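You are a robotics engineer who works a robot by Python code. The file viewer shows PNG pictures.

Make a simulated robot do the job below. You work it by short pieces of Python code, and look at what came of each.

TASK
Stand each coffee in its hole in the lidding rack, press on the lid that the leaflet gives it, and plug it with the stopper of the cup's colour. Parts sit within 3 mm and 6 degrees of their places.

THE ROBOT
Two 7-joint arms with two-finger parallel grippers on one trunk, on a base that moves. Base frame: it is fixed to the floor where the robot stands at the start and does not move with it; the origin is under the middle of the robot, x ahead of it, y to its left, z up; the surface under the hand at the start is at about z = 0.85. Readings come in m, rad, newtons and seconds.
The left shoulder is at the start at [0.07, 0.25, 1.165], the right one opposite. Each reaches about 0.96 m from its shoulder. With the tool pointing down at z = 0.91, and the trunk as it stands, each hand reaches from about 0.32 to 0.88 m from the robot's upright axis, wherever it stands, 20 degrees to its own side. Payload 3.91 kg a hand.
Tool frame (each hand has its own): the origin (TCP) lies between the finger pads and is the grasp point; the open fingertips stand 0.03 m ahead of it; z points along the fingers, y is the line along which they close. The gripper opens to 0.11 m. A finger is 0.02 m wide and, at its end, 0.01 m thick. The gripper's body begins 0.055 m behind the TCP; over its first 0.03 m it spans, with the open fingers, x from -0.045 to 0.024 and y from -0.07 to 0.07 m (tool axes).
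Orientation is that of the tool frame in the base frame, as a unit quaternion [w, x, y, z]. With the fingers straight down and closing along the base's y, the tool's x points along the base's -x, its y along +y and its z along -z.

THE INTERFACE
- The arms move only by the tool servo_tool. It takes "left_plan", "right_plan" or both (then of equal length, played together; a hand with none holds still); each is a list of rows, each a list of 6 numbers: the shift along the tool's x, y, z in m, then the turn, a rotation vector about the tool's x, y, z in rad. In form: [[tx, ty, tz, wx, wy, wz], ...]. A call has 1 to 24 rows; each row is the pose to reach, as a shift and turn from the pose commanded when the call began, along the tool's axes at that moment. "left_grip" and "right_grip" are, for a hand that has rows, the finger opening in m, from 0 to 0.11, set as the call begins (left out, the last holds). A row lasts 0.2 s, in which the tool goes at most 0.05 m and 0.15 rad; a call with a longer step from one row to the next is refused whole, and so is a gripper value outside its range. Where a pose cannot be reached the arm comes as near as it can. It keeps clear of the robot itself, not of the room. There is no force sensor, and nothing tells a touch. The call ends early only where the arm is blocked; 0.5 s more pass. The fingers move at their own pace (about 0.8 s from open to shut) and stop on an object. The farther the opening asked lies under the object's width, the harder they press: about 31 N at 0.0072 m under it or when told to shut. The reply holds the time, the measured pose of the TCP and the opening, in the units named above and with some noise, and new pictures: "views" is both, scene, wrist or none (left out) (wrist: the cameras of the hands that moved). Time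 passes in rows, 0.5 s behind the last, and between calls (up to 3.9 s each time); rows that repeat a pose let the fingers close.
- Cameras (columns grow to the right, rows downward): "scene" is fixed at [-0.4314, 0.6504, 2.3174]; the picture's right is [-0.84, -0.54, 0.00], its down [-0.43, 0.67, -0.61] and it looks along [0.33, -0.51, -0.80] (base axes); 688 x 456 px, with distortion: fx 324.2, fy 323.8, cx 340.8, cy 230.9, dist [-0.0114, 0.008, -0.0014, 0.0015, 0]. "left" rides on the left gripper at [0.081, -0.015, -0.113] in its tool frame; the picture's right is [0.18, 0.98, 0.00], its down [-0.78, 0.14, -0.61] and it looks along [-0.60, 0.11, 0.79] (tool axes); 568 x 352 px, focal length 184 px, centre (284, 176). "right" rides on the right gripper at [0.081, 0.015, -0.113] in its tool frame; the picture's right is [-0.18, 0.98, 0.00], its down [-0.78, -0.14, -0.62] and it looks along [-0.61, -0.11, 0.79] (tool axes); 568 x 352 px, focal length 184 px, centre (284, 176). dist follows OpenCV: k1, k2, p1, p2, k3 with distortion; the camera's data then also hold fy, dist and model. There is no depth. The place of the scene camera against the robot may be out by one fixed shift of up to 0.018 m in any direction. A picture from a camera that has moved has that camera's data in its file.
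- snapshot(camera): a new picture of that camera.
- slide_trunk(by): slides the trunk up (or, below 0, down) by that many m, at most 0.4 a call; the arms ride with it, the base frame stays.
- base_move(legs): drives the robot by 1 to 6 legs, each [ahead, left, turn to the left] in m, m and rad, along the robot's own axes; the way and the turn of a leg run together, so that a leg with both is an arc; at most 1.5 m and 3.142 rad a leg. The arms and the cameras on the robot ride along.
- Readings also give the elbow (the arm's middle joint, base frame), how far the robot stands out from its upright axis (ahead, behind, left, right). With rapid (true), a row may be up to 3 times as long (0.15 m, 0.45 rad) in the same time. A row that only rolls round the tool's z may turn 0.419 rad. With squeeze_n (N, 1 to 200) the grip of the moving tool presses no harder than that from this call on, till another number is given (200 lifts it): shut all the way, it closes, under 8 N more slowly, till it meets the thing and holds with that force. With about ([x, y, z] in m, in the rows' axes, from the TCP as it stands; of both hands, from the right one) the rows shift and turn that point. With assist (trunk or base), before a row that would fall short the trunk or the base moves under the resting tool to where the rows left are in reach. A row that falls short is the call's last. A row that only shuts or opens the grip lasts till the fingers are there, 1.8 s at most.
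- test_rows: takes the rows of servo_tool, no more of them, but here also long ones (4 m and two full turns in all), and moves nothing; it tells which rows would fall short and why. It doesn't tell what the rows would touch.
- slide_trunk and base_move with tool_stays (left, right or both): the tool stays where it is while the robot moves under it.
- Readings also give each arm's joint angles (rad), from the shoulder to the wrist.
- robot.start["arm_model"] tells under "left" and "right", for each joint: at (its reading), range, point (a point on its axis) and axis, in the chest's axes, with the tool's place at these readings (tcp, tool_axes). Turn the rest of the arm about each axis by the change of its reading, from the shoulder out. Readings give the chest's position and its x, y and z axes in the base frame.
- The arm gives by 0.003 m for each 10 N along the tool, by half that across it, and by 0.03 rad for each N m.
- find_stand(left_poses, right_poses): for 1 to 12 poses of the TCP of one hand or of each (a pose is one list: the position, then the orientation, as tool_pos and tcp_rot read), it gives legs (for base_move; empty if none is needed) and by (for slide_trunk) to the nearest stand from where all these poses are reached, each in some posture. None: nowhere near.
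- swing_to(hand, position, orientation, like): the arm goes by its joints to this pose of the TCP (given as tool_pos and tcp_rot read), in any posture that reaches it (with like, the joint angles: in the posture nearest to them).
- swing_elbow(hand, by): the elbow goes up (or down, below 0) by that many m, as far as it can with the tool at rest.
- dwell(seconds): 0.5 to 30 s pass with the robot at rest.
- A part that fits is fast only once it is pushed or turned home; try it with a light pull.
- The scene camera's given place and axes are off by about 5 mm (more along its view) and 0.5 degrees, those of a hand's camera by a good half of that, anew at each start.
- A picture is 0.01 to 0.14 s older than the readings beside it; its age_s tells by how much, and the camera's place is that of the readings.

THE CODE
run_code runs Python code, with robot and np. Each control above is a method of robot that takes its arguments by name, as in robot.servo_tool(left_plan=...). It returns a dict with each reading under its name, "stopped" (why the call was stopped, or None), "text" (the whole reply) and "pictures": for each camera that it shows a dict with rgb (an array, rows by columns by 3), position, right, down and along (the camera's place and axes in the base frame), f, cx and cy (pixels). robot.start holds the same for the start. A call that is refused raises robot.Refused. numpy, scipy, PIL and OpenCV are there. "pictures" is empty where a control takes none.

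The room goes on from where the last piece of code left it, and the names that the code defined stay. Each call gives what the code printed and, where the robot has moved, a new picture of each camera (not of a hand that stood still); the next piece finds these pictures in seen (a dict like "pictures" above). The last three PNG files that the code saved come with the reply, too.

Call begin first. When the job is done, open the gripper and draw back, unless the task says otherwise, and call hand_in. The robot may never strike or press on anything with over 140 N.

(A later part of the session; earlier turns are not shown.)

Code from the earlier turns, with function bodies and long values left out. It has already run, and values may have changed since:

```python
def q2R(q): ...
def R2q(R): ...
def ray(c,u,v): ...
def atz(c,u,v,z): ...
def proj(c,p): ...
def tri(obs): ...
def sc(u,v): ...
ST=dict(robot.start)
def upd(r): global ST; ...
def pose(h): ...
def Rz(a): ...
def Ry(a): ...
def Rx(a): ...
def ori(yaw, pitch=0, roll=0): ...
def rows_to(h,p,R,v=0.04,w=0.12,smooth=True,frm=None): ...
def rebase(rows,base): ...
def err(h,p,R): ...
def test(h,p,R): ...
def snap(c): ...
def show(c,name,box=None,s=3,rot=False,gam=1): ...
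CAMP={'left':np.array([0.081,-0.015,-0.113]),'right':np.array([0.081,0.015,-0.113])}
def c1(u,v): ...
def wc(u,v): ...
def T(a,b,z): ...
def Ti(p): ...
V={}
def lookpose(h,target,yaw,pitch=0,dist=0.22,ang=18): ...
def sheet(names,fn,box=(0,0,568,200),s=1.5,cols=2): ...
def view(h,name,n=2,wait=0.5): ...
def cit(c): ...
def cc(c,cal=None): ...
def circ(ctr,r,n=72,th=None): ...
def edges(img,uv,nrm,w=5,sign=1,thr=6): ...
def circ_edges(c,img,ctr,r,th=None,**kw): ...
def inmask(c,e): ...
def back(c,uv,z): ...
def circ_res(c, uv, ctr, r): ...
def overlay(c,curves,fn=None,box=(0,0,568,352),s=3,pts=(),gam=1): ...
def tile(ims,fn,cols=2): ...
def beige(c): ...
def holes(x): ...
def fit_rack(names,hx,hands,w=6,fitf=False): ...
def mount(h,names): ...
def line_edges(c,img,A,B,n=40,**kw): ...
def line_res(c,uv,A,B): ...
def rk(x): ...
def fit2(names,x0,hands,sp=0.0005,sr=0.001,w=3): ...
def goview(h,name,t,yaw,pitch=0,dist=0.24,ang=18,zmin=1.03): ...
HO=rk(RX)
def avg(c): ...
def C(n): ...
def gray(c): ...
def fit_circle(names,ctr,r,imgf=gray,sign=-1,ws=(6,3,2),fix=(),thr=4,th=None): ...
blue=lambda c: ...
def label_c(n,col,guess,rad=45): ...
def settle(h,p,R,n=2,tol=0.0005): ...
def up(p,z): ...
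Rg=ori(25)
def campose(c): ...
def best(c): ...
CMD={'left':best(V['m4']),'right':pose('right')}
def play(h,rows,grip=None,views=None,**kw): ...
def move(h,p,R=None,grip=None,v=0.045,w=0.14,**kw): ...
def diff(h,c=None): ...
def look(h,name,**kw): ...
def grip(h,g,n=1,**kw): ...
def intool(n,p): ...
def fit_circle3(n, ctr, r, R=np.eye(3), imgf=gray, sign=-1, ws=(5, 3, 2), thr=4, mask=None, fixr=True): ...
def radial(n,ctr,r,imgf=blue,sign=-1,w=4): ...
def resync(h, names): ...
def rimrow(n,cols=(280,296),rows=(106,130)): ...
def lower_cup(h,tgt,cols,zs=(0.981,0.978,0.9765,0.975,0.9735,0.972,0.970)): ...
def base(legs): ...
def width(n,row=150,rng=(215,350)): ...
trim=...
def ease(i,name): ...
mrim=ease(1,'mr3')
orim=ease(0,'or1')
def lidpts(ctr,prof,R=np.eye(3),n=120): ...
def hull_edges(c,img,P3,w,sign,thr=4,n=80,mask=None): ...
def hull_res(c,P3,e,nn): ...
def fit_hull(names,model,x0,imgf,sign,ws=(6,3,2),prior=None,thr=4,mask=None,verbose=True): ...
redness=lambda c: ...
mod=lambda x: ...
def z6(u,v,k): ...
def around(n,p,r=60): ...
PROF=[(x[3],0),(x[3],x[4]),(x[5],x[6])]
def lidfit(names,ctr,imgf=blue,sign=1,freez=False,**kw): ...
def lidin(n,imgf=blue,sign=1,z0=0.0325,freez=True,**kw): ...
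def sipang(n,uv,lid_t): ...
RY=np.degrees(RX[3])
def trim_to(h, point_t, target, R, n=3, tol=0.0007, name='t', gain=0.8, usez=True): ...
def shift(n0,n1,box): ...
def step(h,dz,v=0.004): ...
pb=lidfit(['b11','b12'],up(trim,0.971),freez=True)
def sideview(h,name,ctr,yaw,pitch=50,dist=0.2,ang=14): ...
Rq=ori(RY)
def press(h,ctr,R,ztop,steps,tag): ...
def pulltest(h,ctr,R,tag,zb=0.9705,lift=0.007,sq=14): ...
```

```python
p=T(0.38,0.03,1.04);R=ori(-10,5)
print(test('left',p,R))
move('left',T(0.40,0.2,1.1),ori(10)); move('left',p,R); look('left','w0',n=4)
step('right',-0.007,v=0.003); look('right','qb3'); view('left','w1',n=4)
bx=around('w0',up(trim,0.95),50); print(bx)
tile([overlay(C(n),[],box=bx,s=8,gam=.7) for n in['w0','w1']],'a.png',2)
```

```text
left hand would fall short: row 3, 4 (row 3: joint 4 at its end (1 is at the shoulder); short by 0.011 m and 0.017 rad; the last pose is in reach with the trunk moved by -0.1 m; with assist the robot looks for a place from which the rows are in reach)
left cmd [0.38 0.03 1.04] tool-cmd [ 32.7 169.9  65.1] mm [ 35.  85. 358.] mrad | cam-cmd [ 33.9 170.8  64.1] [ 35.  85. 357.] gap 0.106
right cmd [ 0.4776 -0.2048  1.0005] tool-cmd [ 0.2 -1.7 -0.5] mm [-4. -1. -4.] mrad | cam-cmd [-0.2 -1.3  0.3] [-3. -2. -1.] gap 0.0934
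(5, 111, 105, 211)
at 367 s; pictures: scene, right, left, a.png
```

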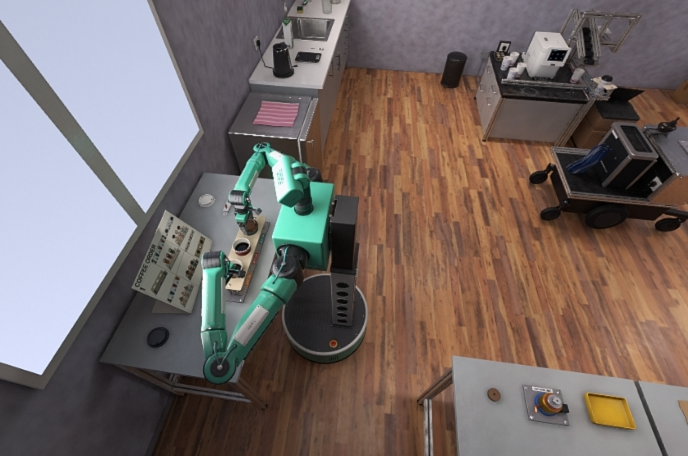

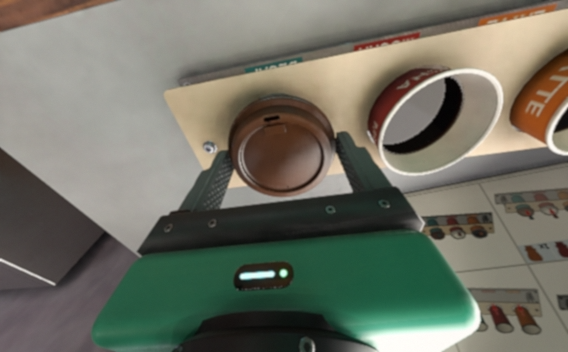

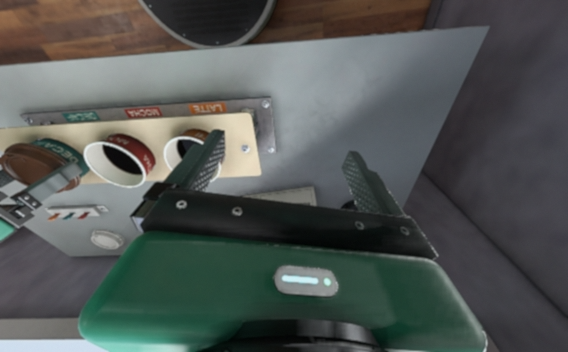

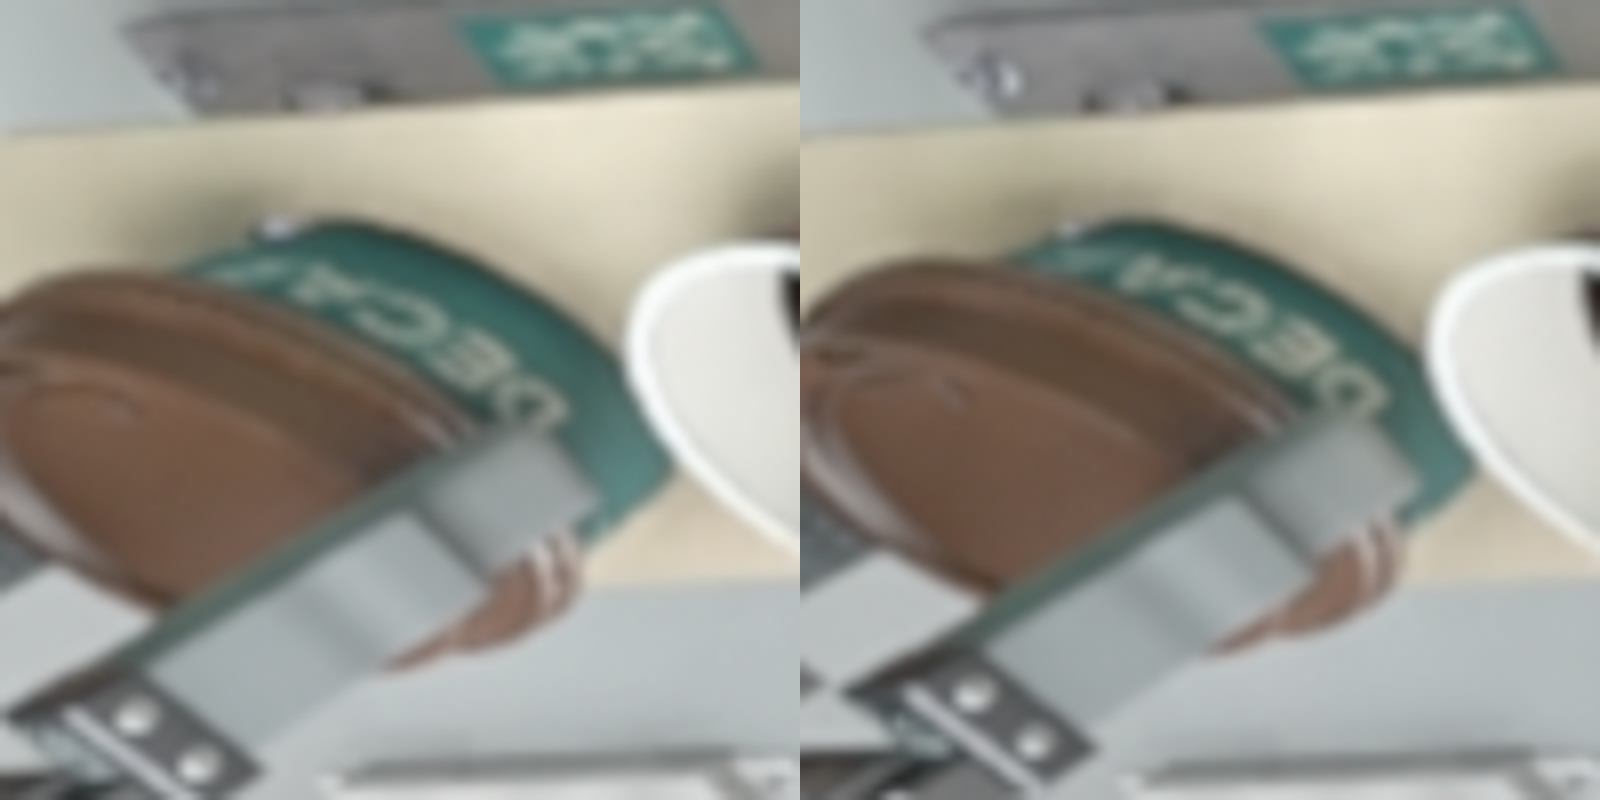

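```python
_play=play
def play(h,rows,grip=None,views=None,**kw):
    r=_play(h,rows,grip,views,**kw)
    e=err(h,*CMD[h])
    if np.linalg.norm(e[:3])>0.02 or np.linalg.norm(e[3:])>0.06 or 'short' in r['text']:
        print('!!',r['text'][:400]); CMD[h]=pose(h); raise RuntimeError('fell short')
    return r
CMD['left']=best(V['w1'])
move('left',T(0.54,0.33,1.15),ori(25)); look('left','t')
grip('right',0.108,3,squeeze_n=12)
move('right',up(CMD['right'][0],1.05),v=0.015); look('right','b13')
pb=lidfit(['b13'],up(trim,0.971)); print(Ti(pb-HO[2]))
WL=atz(C('t2'),207,108,0.86); print(Ti(WL))
move('right',up(WL,1.05),Rg); look('right','wl0')
move('right',up(WL,0.94),Rg); look('right','wl1')
tile([overlay(C(n),[],box=(215,50,345,180),s=6) for n in['wl0','wl1']],'a.png',2)
```

```text
left cmd [0.54 0.33 1.15] tool-cmd [ 1.2 -0.6  1.4] mm [-3. -3. -5.] mrad | cam-cmd [ 2.1 -0.3  0.3] [-3. -4. -4.] gap 0.106
right cmd [ 0.4776 -0.2048  1.05  ] tool-cmd [-0.4 -0.5 -0.3] mm [ 4.  1. -2.] mrad | cam-cmd [-0.6 -0.8 -0. ] [ 2. -1. -2.] gap 0.1086
[(79, 0.26)]
['b13'] lid [ 0.4761 -0.2065  0.971 ] in tool [ 0.001  -0.0013  0.0788]
[-0.0015  0.0019  0.0329]
[ 0.8348 -0.4419  0.86  ]
right cmd [ 0.8348 -0.4419  1.05  ] tool-cmd [-1.7  1.8 -1.5] mm [-2. -2. -3.] mrad | cam-cmd [-0.6 -0.5 -0.8] [-3. -4. -2.] gap 0.1086
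right cmd [ 0.8348 -0.4419  0.94  ] tool-cmd [-1.9  0.5 -1. ] mm [-2. -2. -3.] mrad | cam-cmd [ 0.1 -0.5 -0.8] [ 0. -3. -1.] gap 0.1086
at 378 s; pictures: scene, right, left, a.png
```

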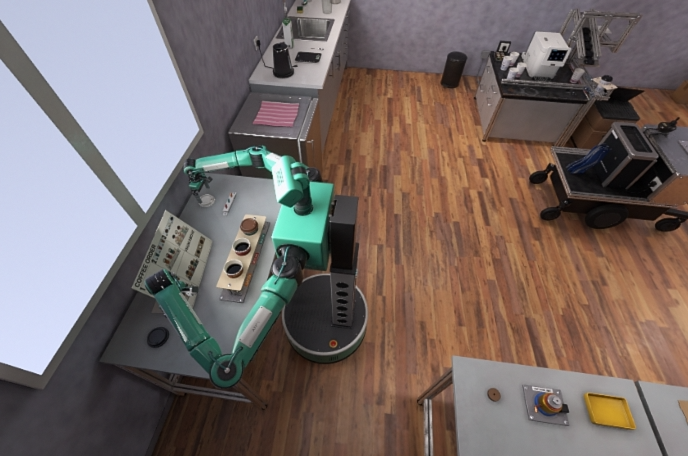

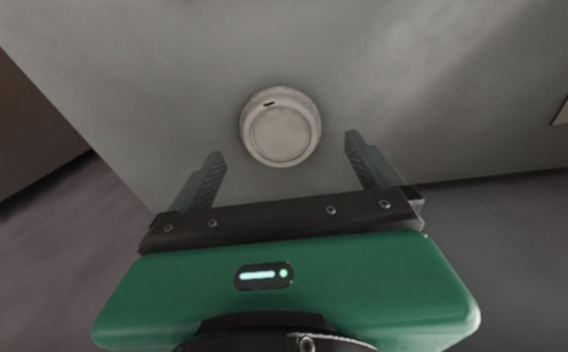

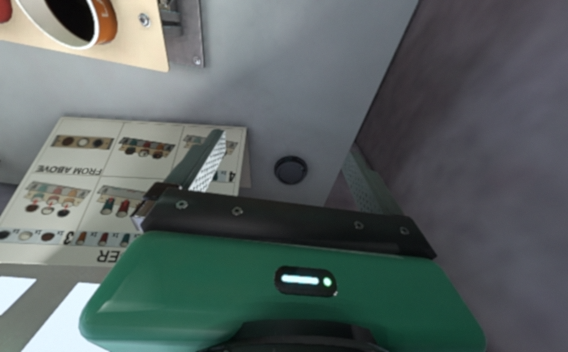

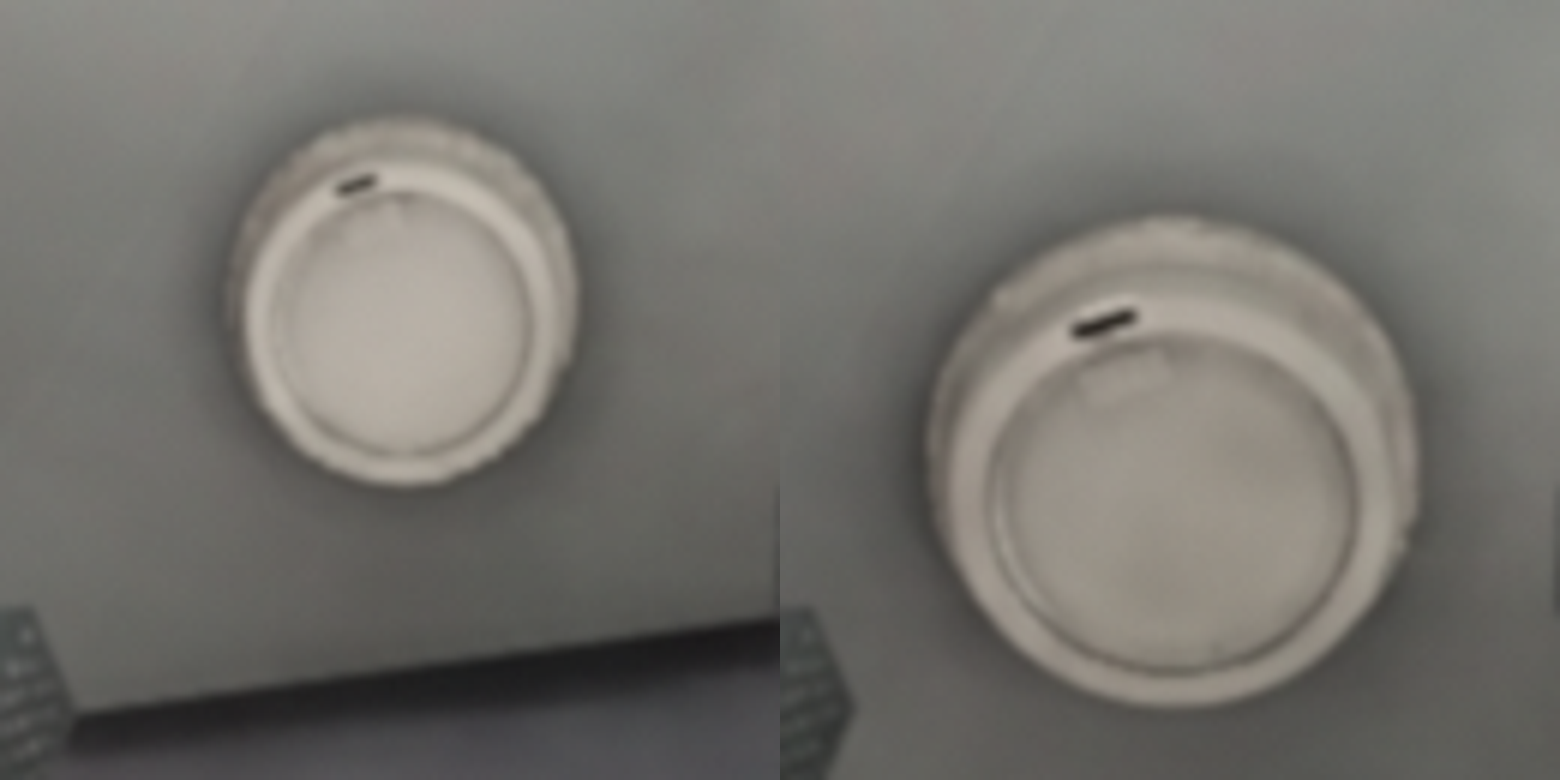

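```python
red=lambda c:c['rgb'][...,0].astype(float)
WL=lidfit(['wl1'],up(WL,0.8495),red,-1,thr=3); lidfit(['wl0'],WL,red,-1,thr=3)
p=atz(C('wl1'),*z6(1105,323,1),0.8675); d=p-WL; wa=np.degrees(np.arctan2(d[1],d[0])); print(np.hypot(*d[:2]),wa)
Rw=ori(wa+180); print(test('right',up(WL,0.882),Rw))
resync('right',['wl0','wl1'])
move('right',up(WL,0.905),Rw,v=0.015); look('right','wl2')
WL=(WL+lidfit(['wl2'],WL,red,-1,thr=3))/2
def lid_down(h,L,R,name):
    move(h,up(L,0.8845),R,v=0.008,grip=0.104,squeeze_n=12); c=look(h,name); z=best(c)[0][2]
    if abs(z-0.8818)>0.0008: step(h,0.8818-z); c=look(h,name)
    print('z',best(c)[0][2])
lid_down('right',WL,Rw,'wl3'); lidin('wl3',red,-1,thr=3)
overlay(C('wl3'),[lidpts(WL,PROF)],'a.png',box=(170,60,400,220),s=4);
```

```text
[(80, 0.3)]
['wl1'] lid [ 0.8395 -0.4453  0.8495] in tool [-0.0054 -0.0033  0.0896]
[(80, 0.4)]
['wl0'] lid [ 0.8401 -0.4451  0.8495] in tool [-0.0059 -0.0034  0.1994]
0.03677961717057003 -148.72508945461263
every row is in reach
resync [-1.0255  0.3217 -1.0237]
right cmd [ 0.8395 -0.4453  0.905 ] tool-cmd [ 0.2 -0.7 -1. ] mm [-1.  4. -5.] mrad | cam-cmd [ 0.1 -2.4 -1.1] [-1.  5. -4.] gap 0.1086
[(80, 0.39)]
['wl2'] lid [ 0.8402 -0.4456  0.8495] in tool [-0.0009  0.0013  0.0544]
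right cmd [ 0.8398 -0.4454  0.8845] tool-cmd [ 0.2 -1.9  0.9] mm [6. 9. 5.] mrad | cam-cmd [ 0.8 -2.3  1.2] [7. 7. 5.] gap 0.1044
right cmd [ 0.8398 -0.4454  0.8808] tool-cmd [-0.1 -1.3 -0.5] mm [6. 9. 5.] mrad | cam-cmd [ 1.4 -2.3 -0.5] [5. 7. 4.] gap 0.1043
z 0.8803046731282864
[(71, 0.4)]
['wl3'] lid [ 0.8403 -0.4458  0.849 ] in tool [-0.0002  0.0012  0.0313]
at 383 s; pictures: scene, right, a.png
```

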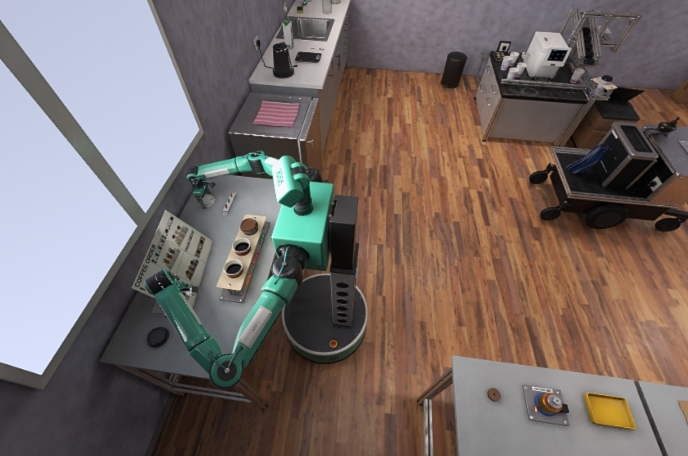

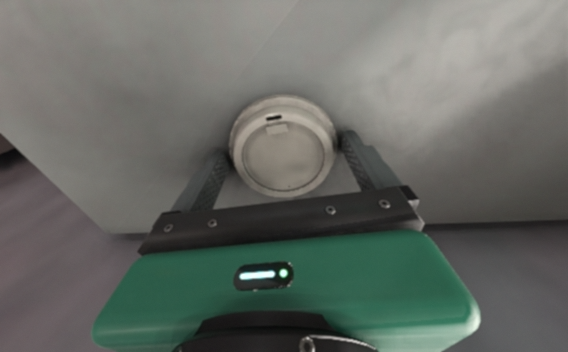

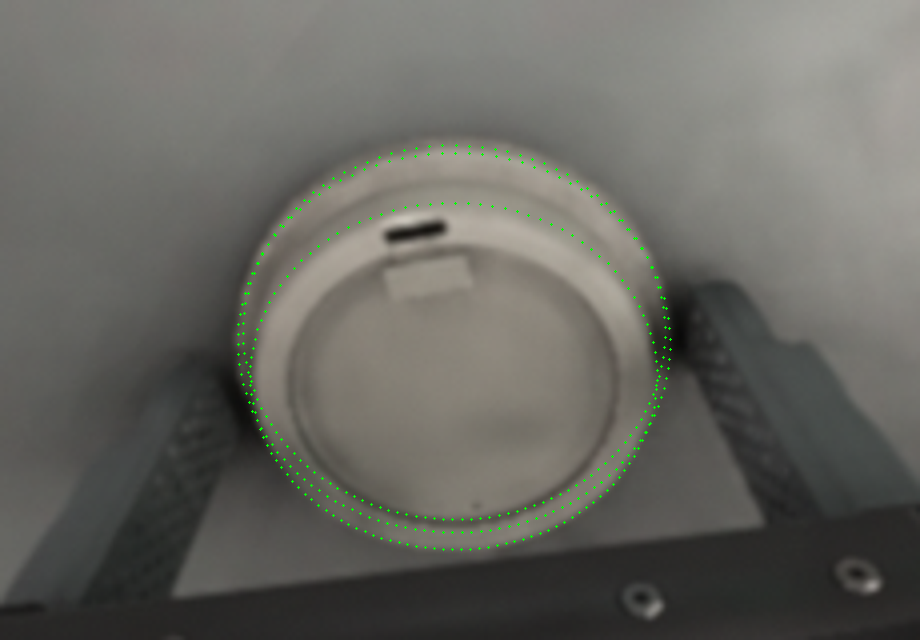

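```python
step('right',0.0012); look('right','wl3')
grip('right',0.08,5,squeeze_n=10); look('right','wl4',wait=1.0)
step('right',0.035,v=0.01); look('right','wl5')
LT=lidin('wl4',red,-1,thr=3); lidin('wl5',red,-1,thr=3); print(shift('wl4','wl5',(258,108,296,138)))
def slot_px(n,guess,r=7,dark=True):
    g=gray(V[n]); u,v=int(round(guess[0])),int(round(guess[1])); sub=g[v-4:v+5,u-r-4:u+r+5]
    t=(np.median(sub)-sub); t=np.clip(t-0.45*t.max(),0,None); yy,xx=np.mgrid[v-4:v+5,u-r-4:u+r+5]
    return np.array([(xx*t).sum(),(yy*t).sum()])/t.sum()
uv=slot_px('wl4',(273,118)); print(uv); an=sipang('wl4',uv,LT)
tile([overlay(C(n),[],box=(200,80,360,215),s=4,gam=.8,pts=[uv]) for n in['wl4','wl5']],'a.png',2)
```

```text
right cmd [ 0.8398 -0.4454  0.882 ] tool-cmd [-0.9  0.9 -0.7] mm [6. 9. 5.] mrad | cam-cmd [ 0.6 -2.1 -0.1] [5. 5. 6.] gap 0.1043
right cmd [ 0.8398 -0.4454  0.882 ] tool-cmd [-1.1  0.8 -0.8] mm [7. 5. 5.] mrad | cam-cmd [ 0.4 -2.3 -0.3] [5. 4. 6.] gap 0.0931
right cmd [ 0.8398 -0.4454  0.917 ] tool-cmd [ 0.7 -0.5 -0.7] mm [5. 7. 5.] mrad | cam-cmd [ 1.1 -0.6 -1.1] [6. 5. 7.] gap 0.0931
[(69, 0.37)]
['wl4'] lid [ 0.8396 -0.4458  0.8488] in tool [-0.0002  0.0001  0.0326]
[(65, 0.16)]
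['wl5'] lid [ 0.8381 -0.4452  0.8857] in tool [0.0023 0.0009 0.0304]
[-0.0578 -0.0277  0.9568]
[271.8774 116.956 ]
slot r 0.037692533782835234 angle in tool 0.5327004194277598
at 389 s; pictures: scene, right, a.png
```

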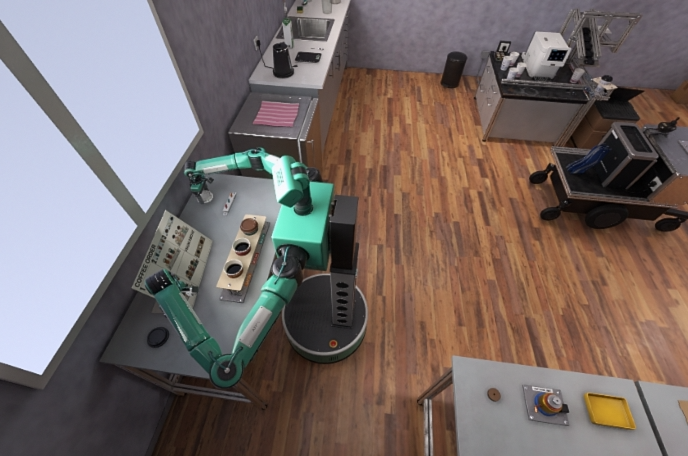

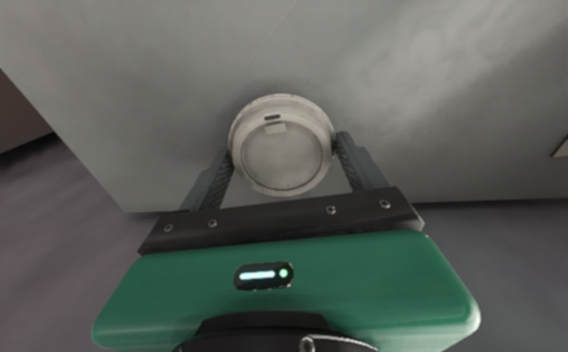

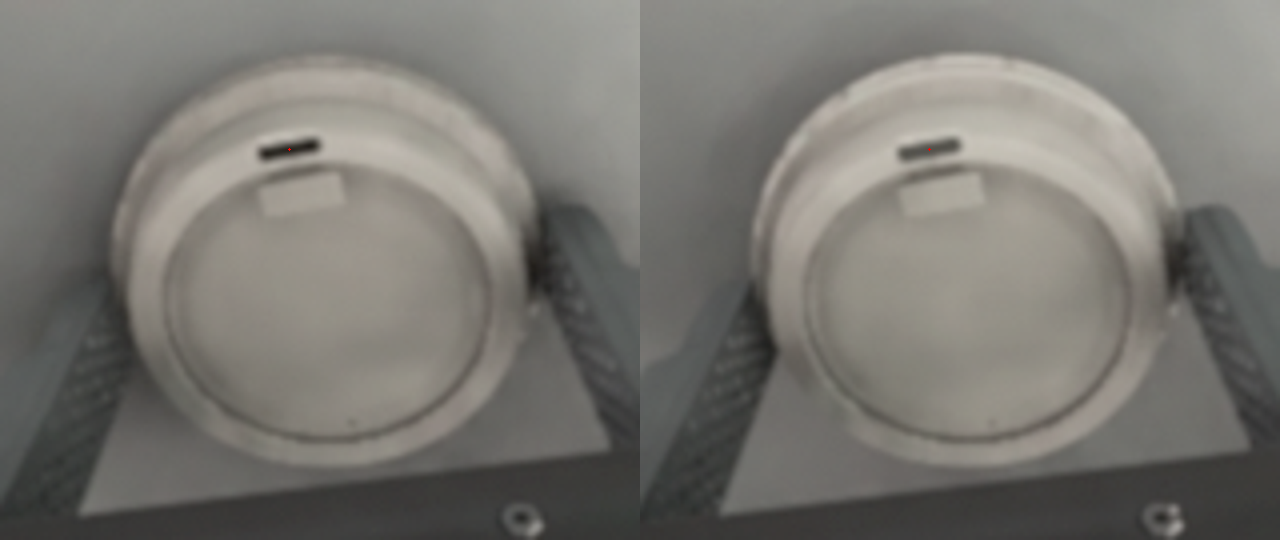

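```python
LT=np.array([0.0009,0.0003,0.032]); Rp=ori(RY+an)
move('right',up(WL,1.05),Rp)
move('right',up(mrim,1.05)-Rp@[LT[0],LT[1],0],Rp); c=look('right','wl6')
resync('right',['wl6'])
move('right',up(mrim,0.982)-Rp@LT,Rp,v=0.015)
trim_to('right',LT,up(mrim,0.982),Rp,name='wl7')
def seat(h,ref,LT,box=(258,108,296,138),steps=(-0.005,-0.002,-0.002,-0.002,-0.002,-0.0015,-0.0015)):
    lag0=best(V[ref])[0][2]-CMD[h][0][2]
    for dz in steps:
        step(h,dz); c=view(h,'t'); tp,tR=best(c); s=shift(ref,'t',box); lag=tp[2]-CMD[h][0][2]-lag0
        print('   lid bottom',Ti(tp+tR@LT),'lag',round(lag*1000,1),'shift',s.round(2))
        if abs(s[1])>0.4 or lag>0.0035: break
print(Ti(mrim)); seat('right','wl7',LT)
tile([overlay(C(n),[circ(mrim,0.044),circ(orim,0.044)],box=(200,60,500,215),s=3) for n in['wl6','wl7','t']],'a.png',2)
```

```text
right cmd [ 0.4799 -0.0817  1.05  ] tool-cmd [ 0.3 -3.5  2.4] mm [2. 2. 2.] mrad | cam-cmd [ 0.6 -3.3  2.7] [ 4. -1.  3.] gap 0.0931
resync [ 0.4396 -3.3972  2.5292]
right cmd [ 0.4799 -0.0817  1.014 ] tool-cmd [1.  1.7 0.6] mm [ 2. -0.  2.] mrad | cam-cmd [2.4 1.2 2.1] [5. 1. 3.] gap 0.0931
   off mm [1.7 1.5 1.4]
right cmd [ 0.4786 -0.0829  1.0129] tool-cmd [ 1.8  0.7 -1.4] mm [2. 2. 2.] mrad | cam-cmd [ 2.   1.  -0.3] [4. 1. 2.] gap 0.0931
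   off mm [ 0.5 -0.3 -1.9]
[ 0.479  -0.0814  0.975 ]
   lid bottom [ 0.4777 -0.0805  0.9761] lag 1.1 shift [-0.03 -0.02  1.  ]
   lid bottom [ 0.479  -0.0818  0.9732] lag 0.1 shift [ 0.01 -0.    1.  ]
   lid bottom [ 0.4797 -0.0813  0.9715] lag 0.4 shift [ 0.01 -0.01  1.  ]
   lid bottom [ 0.4782 -0.0813  0.971 ] lag 1.9 shift [0.14 0.11 1.  ]
   lid bottom [ 0.4784 -0.0815  0.9708] lag 3.7 shift [0.29 0.21 0.99]
at 402 s; pictures: scene, right, a.png
```

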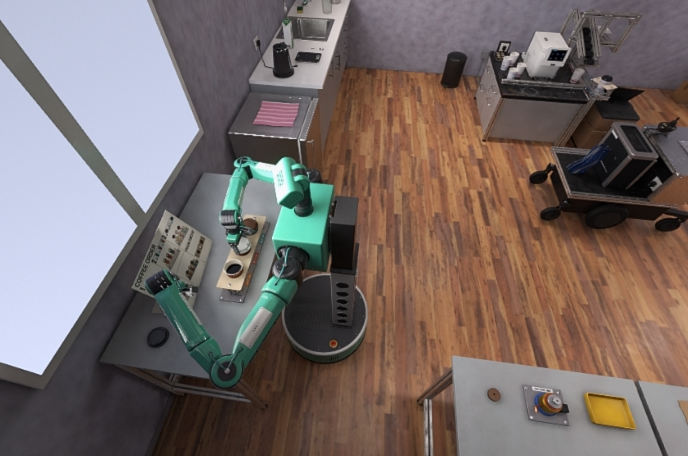

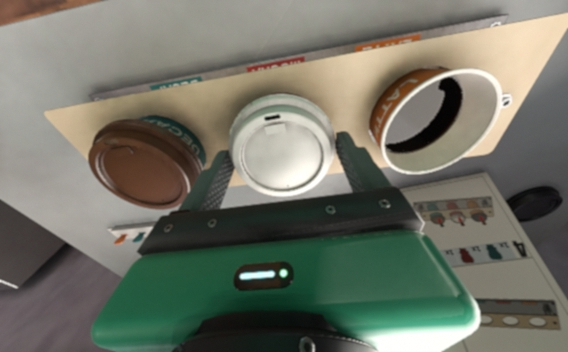

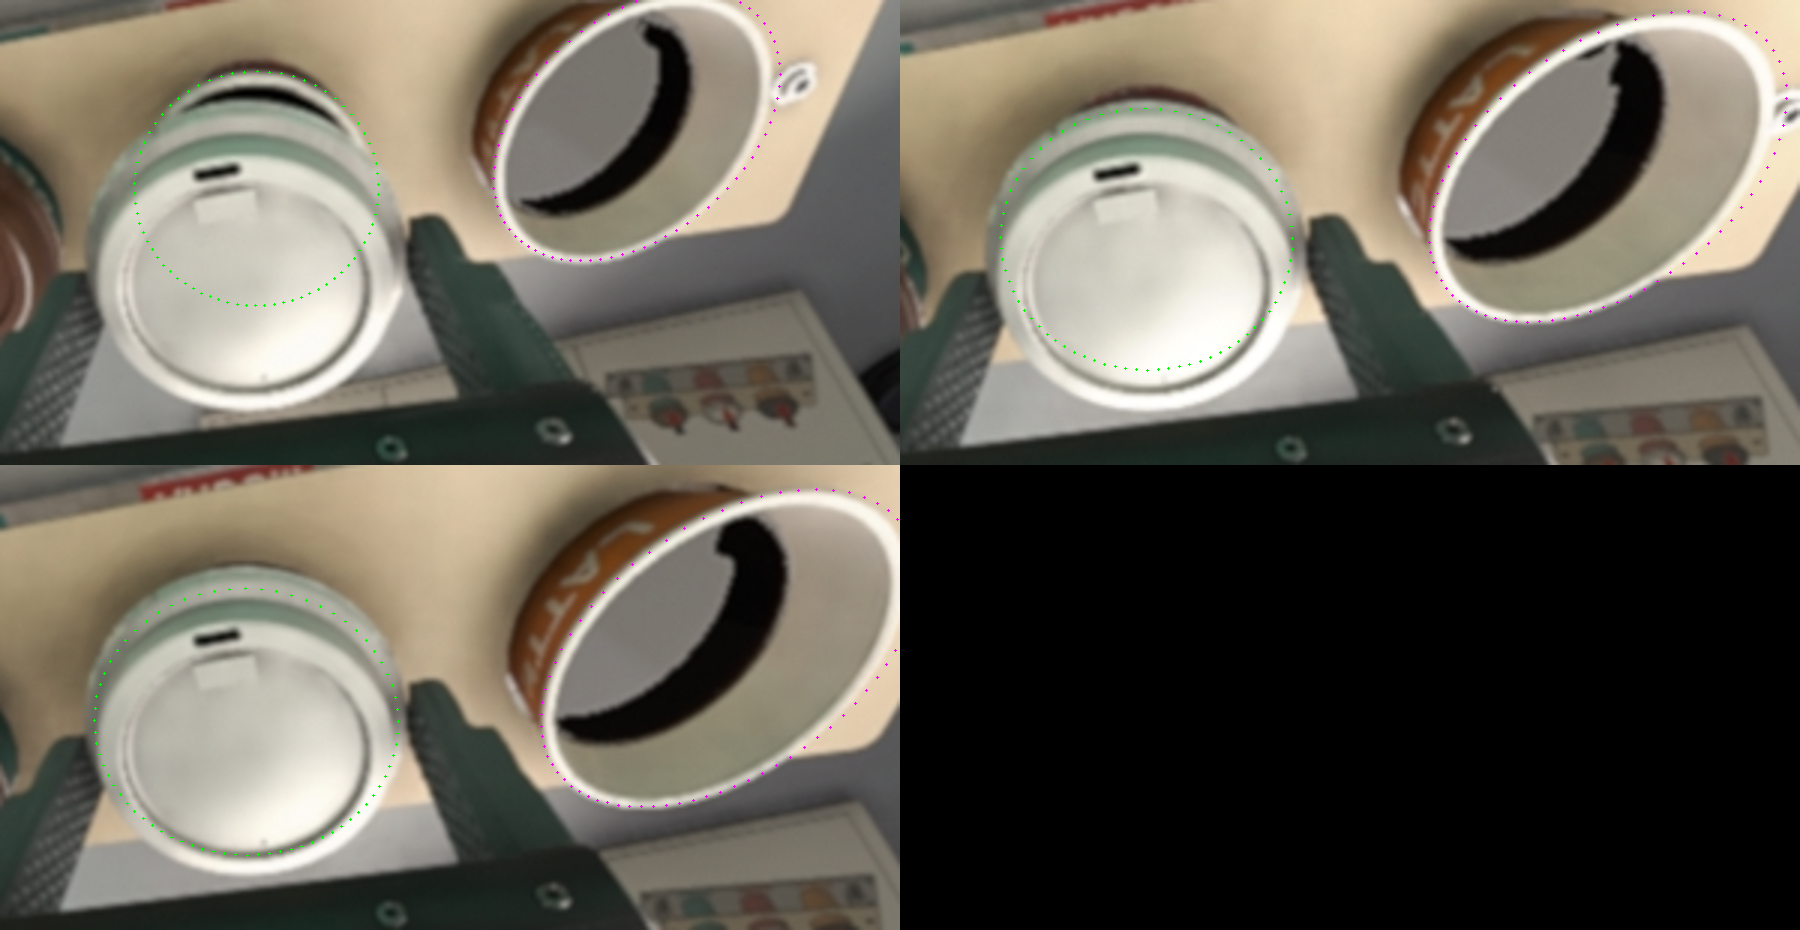

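```python
grip('right',0.106,3,squeeze_n=12)
move('right',up(CMD['right'][0],1.04),v=0.015); look('right','wl8'); resync('right',['wl8'])
pw=up(mrim,0.971)
press('right',pw,Rq,0.989,[-0.004,-0.003,-0.003,-0.002,-0.002,-0.002],'pw')
move('right',up(CMD['right'][0],1.035),v=0.008); look('right','pw7')
tile([overlay(C(n),[],box=(160,60,400,215),s=3.5) for n in['pw1','pw6']],'a.png',2)
```

```text
right cmd [ 0.4786 -0.0829  1.04  ] tool-cmd [-1.5  1.6 -1.5] mm [2. 2. 2.] mrad | cam-cmd [-0.8  1.9 -0. ] [ 4. -0.  2.] gap 0.1059
resync [-1.1383  1.7111 -0.7632]
right cmd [ 0.479  -0.0814  1.024 ] tool-cmd [ 1.4 -1.3  1.1] mm [-2.  2. -4.] mrad | cam-cmd [ 1.7 -0.6  1.6] [-2.  2. -1.] gap 0.064
   off mm [ 1.5 -1.   1.3]
right cmd [ 0.4778 -0.0806  1.0229] tool-cmd [ 0.3 -1.4  2. ] mm [-2.  2. -4.] mrad | cam-cmd [ 1.5 -0.2  1.7] [-2.  2. -2.] gap 0.064
   off mm [-0.4 -0.1  0.7]
cmd tip 0.9889  actual tip 0.9901  lag 1.2 mm [ 0.2 -0.4] 0.064 lid [-0.06  1.15  0.97]
cmd tip 0.9859  actual tip 0.9900  lag 4.1 mm [ 0.2 -0.4] 0.064 lid [-0.05  1.17  0.97]
cmd tip 0.9829  actual tip 0.9899  lag 7.0 mm [-0.4  0.1] 0.064 lid [-0.02  1.19  0.97]
cmd tip 0.9809  actual tip 0.9899  lag 9.0 mm [-0.4  0.1] 0.064 lid [-0.03  1.17  0.98]
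cmd tip 0.9789  actual tip 0.9899  lag 10.9 mm [-0.5  0.2] 0.064 lid [0.04 1.27 0.97]
cmd tip 0.9769  actual tip 0.9898  lag 12.9 mm [-0.3  0.2] 0.064 lid [0.01 1.24 0.97]
right cmd [ 0.4778 -0.0806  1.035 ] tool-cmd [-0.1 -1.6 -1.1] mm [-2.  2. -2.] mrad | cam-cmd [ 1.4 -2.8 -0.3] [-4.  1. -1.] gap 0.064
at 417 s; pictures: scene, right, a.png
```

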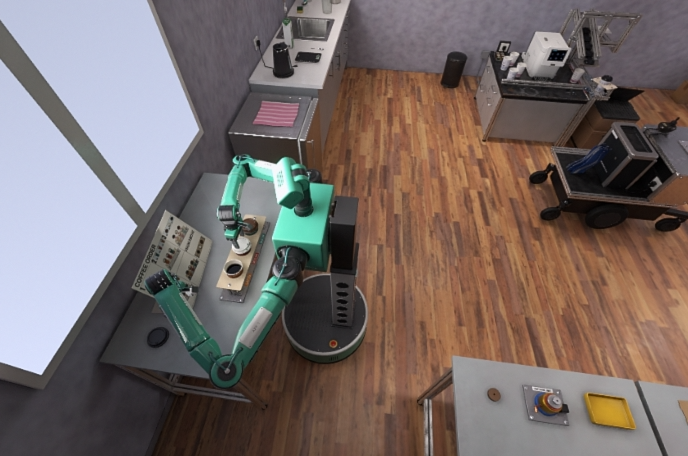

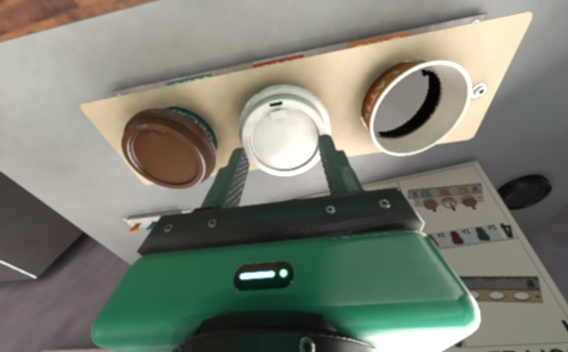

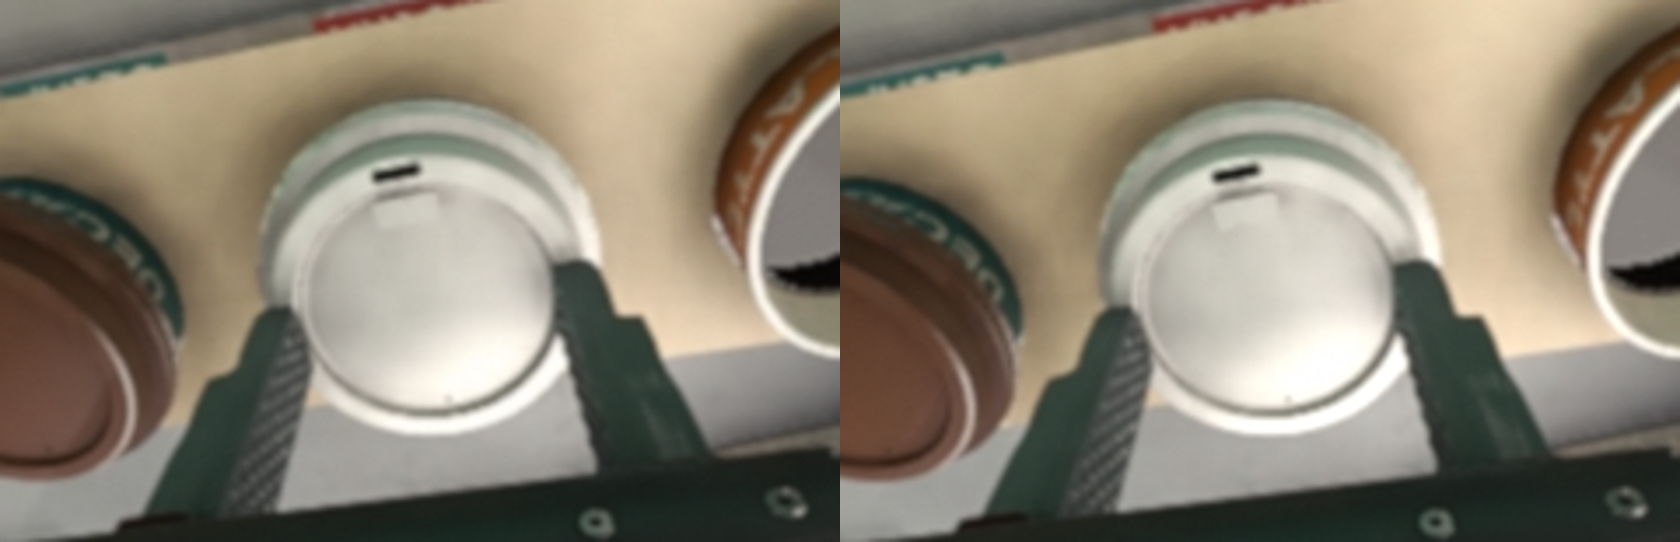

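```python
move('right',up(CMD['right'][0],1.08),grip=0.11); move('right',T(0.62,-0.36,1.1),Rg)
base([[-0.08,0.04,0]]); look('left','t'); resync('left',['t']); look('right','t'); resync('right',['t'])
KL=T(0.75,0.383,0.86)
print(test('left',up(KL,0.883),Rg))
move('left',up(KL,1.12),Rg,grip=0.11,squeeze_n=12); look('left','k0')
show(V['k0'],'a.png',(100,0,468,220),4,gam=.5)
```

```text
[0.012, -0.0363, 0.422]
left cmd [0.4608 0.375  1.15  ] tool-cmd [ 1.6 -6.4 -0.1] mm [-2.  0.  1.] mrad | cam-cmd [ 0.7 -6.9  1.1] [0. 0. 4.] gap 0.106
resync [ 1.1469 -6.6693  0.4806]
right cmd [ 0.5353 -0.3156  1.1   ] tool-cmd [ 2.3 -5.2  0.3] mm [-3.  3.  3.] mrad | cam-cmd [ 2.4 -7.3  1.1] [-3.  3.  6.] gap 0.1097
resync [ 2.3933 -6.2138  0.6841]
every row is in reach
left cmd [0.75  0.383 1.12 ] tool-cmd [0.4 4.3 0.5] mm [-2.  2. -7.] mrad | cam-cmd [1.2 3.7 0.1] [ 1.  1. -4.] gap 0.1101
at 428 s; pictures: scene, right, left, a.png
```

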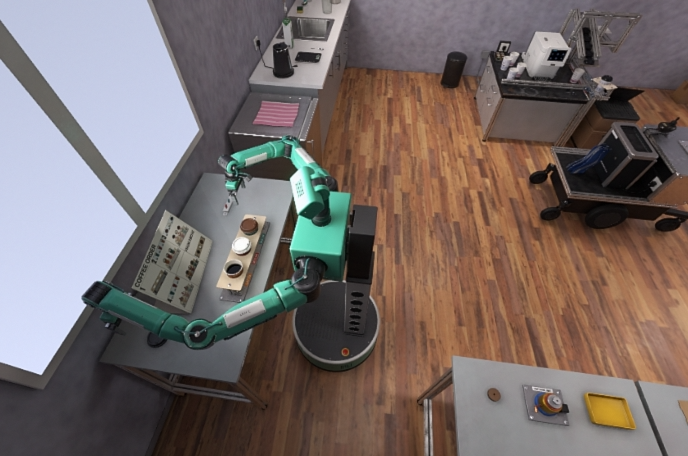

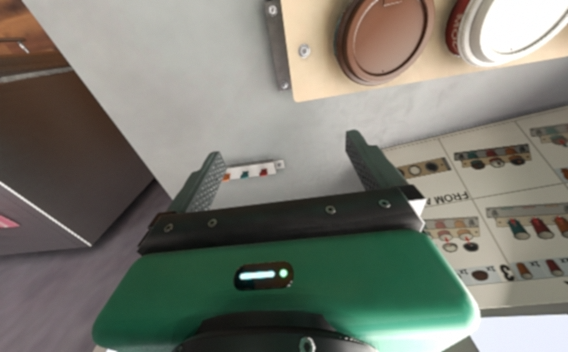

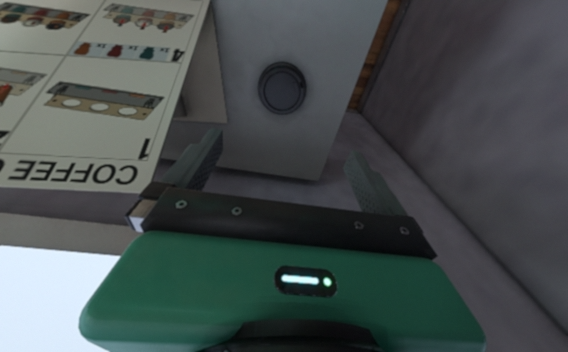

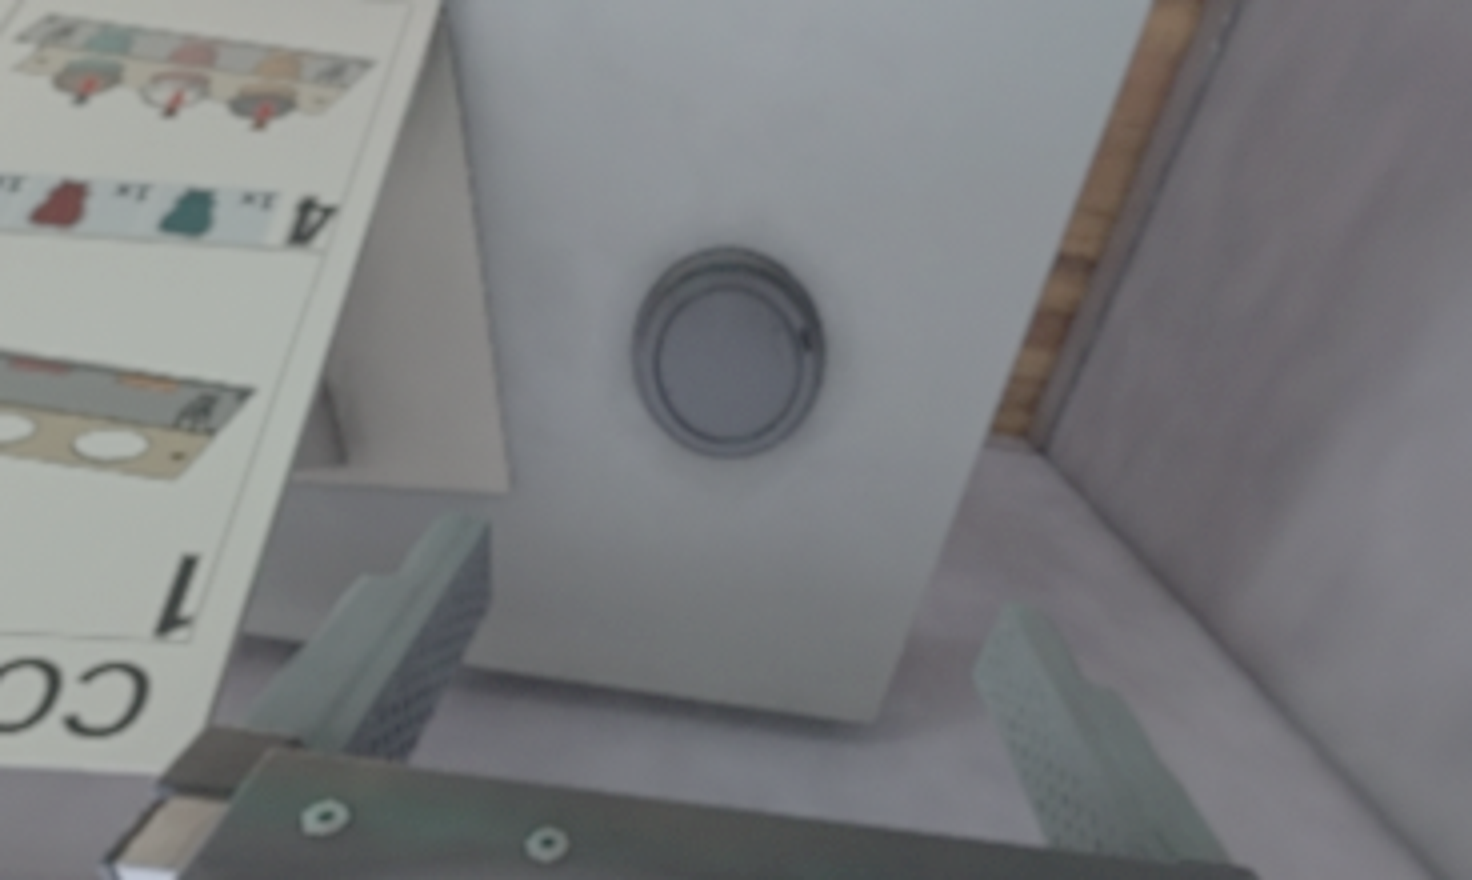

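```python
resync('left',['k0'])
KL=lidfit(['k0'],atz(C('k0'),282,88,0.8495),gray,1,thr=1.5)
p=atz(C('k0'),100+806/4-.5,338/4-.5,0.8675); d=p-KL; ka=np.degrees(np.arctan2(d[1],d[0])); print(np.hypot(*d[:2]),ka)
print('easel corner',Ti(atz(C('k0'),100+508/4,490/4,0.85)),Ti(atz(C('k0'),100+442/4,5/4,0.855)))
print(ST['left_joint angles'])
for y in (ka-180,ka-160,ka-140): print(y,test('left',up(KL,0.883),ori(y)))
```

```text
resync [0.8045 3.9713 0.2935]
[(80, 0.16)]
['k0'] lid [0.7557 0.3799 0.8495] in tool [-0.0054 -0.0069  0.2708]
0.03760731454410451 145.10750993471646
easel corner [0.8407 0.2749 0.85  ] [0.652 0.255 0.855]
[1.581, 0.691, -1.229, 0.929, -1.778, 1.85, -2.927]
-34.89249006528354 left hand would fall short: row 1, 2, 3, 4 (row 1: joint 7 at its end (1 is at the shoulder); short by 0.036 m and 0.157 rad; another posture of the arm reaches the last pose; with assist the robot looks for a place from which the rows are in reach)
-14.892490065283539 left hand would fall short: row 1, 2, 3 (row 1: joint 7 at its end (1 is at the shoulder); short by 0.04 m and 0.122 rad; another posture of the arm reaches the last pose; with assist the robot looks for a place from which the rows are in reach)
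5.107509934716461 left hand would fall short: row 2, 3 (row 2: joint 7 at its end (1 is at the shoulder); short by 0.079 m and 0.105 rad; another posture of the arm reaches the last pose; with assist the robot looks for a place from which the rows are in reach)
at 428 s; pictures: scene
```

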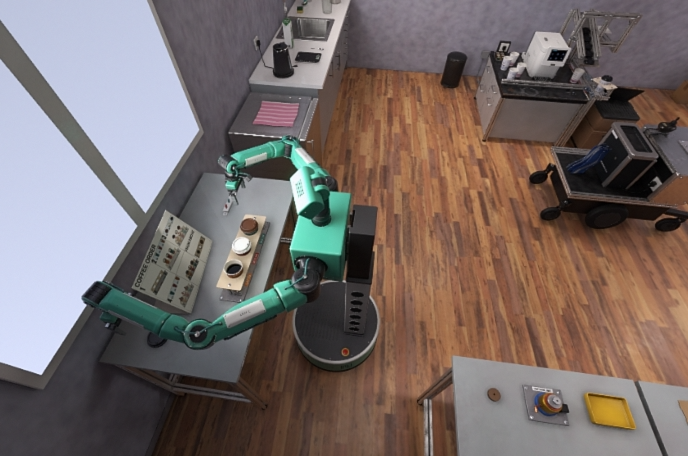

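```python
Rk=ori(35)
print(test('left',up(KL,0.883),Rk))
move('left',up(KL,0.97),Rk); look('left','k1')
KL=lidfit(['k1'],KL,gray,1,thr=1.5)
move('left',up(KL,0.91),Rk,v=0.02); look('left','k2',n=4)
KL=(KL+lidfit(['k2'],KL,gray,1,thr=1.5))/2; resync('left',['k1','k2'])
overlay(C('k2'),[lidpts(KL,PROF)],'a.png',box=(170,60,400,220),s=5,gam=.5);
```

```text
every row is in reach
left cmd [0.7557 0.3799 0.97  ] tool-cmd [-1.4 -2.  -1.3] mm [ 3. -4.  3.] mrad | cam-cmd [ 0.1 -3.2 -0.7] [ 5. -4.  3.] gap 0.1101
[(80, 0.15)]
['k1'] lid [0.7554 0.38   0.8495] in tool [-0.0002  0.0021  0.1195]
left cmd [0.7554 0.38   0.91  ] tool-cmd [ 0.5 -3.2  0.8] mm [ 3. -4.  3.] mrad | cam-cmd [-1.2 -3.3  1.6] [ 6. -5.  4.] gap 0.1101
[(80, 0.21)]
['k2'] lid [0.7551 0.3796 0.8495] in tool [-0.0003  0.0026  0.0617]
resync [-0.4982 -2.8967  0.0917]
at 432 s; pictures: scene, left, a.png
```

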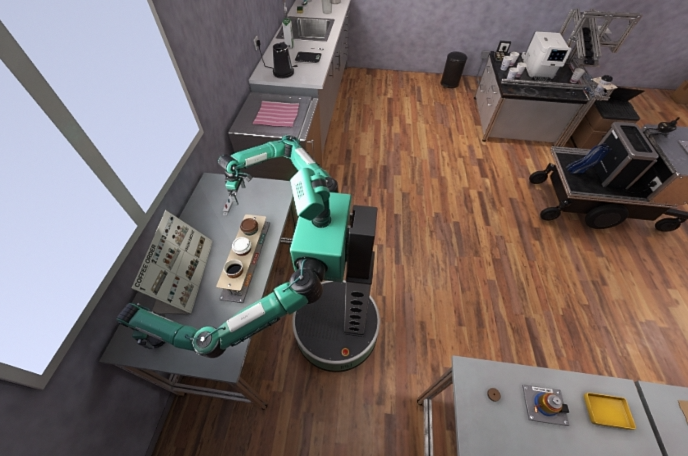

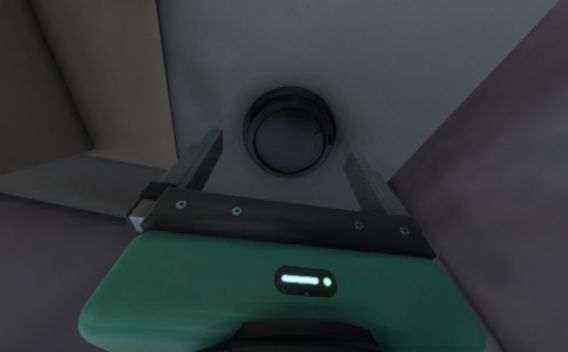

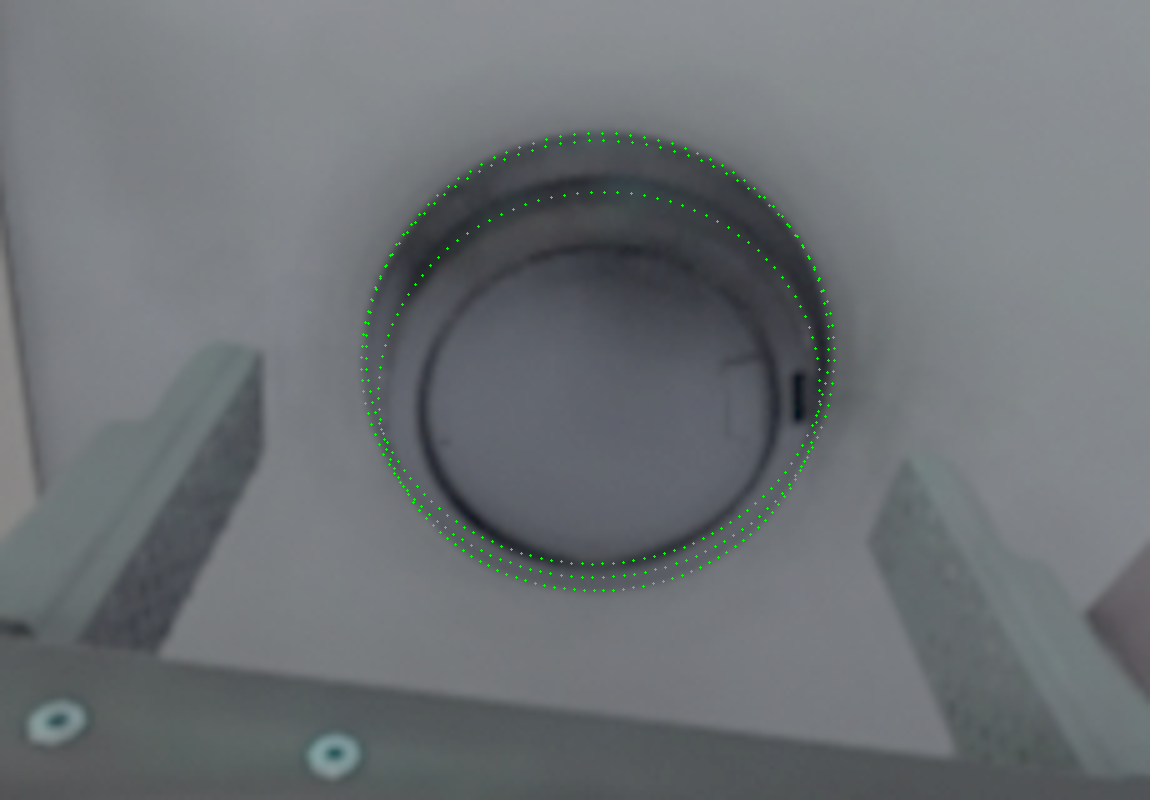

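```python
p=atz(C('k2'),170+799/5-.5,60+397/5-.5,0.868); d=p-KL; ka=np.degrees(np.arctan2(d[1],d[0])); print(np.hypot(*d[:2]),ka)
lid_down('left',KL,Rk,'k3'); lidin('k3',gray,1,thr=1.5)
grip('left',0.08,5,squeeze_n=10); look('left','k4',wait=1.0,n=4)
step('left',0.035,v=0.01); look('left','k5',n=4)
LT=lidin('k4',gray,1,thr=1.5); lidin('k5',gray,1,thr=1.5)
tile([overlay(C(n),[],box=(210,80,370,215),s=5,gam=.5) for n in['k4','k5']],'a.png',2)
```

```text
0.03704025562273005 144.6842587595815
left cmd [0.7552 0.3798 0.8845] tool-cmd [0.7 0.5 0.8] mm [-2.  0.  0.] mrad | cam-cmd [ 0.8 -0.8 -0.4] [-1. -1.  1.] gap 0.1034
left cmd [0.7552 0.3798 0.8816] tool-cmd [-1.   0.7  0.4] mm [-2.  0.  0.] mrad | cam-cmd [-1.4  0.5  1. ] [-0. -2. -1.] gap 0.1034
z 0.8823289111815567
[(72, 0.17)]
['k3'] lid [0.7549 0.38   0.8498] in tool [-0.0007 -0.0005  0.0325]
left cmd [0.7552 0.3798 0.8816] tool-cmd [-0.1  1.4  1. ] mm [-3.  4.  3.] mrad | cam-cmd [-0.2  0.1  0.7] [ 0.  4. -2.] gap 0.0921
left cmd [0.7552 0.3798 0.9166] tool-cmd [ 1.   0.4 -0.8] mm [-3.  4.  3.] mrad | cam-cmd [ 0.3 -0.7 -1.1] [0. 3. 2.] gap 0.0921
[(76, 0.15)]
['k4'] lid [0.7549 0.3806 0.8497] in tool [0.0001 0.0001 0.0328]
[(75, 0.25)]
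['k5'] lid [0.7557 0.3796 0.8826] in tool [0.    0.    0.033]
at 440 s; pictures: scene, left, a.png
```

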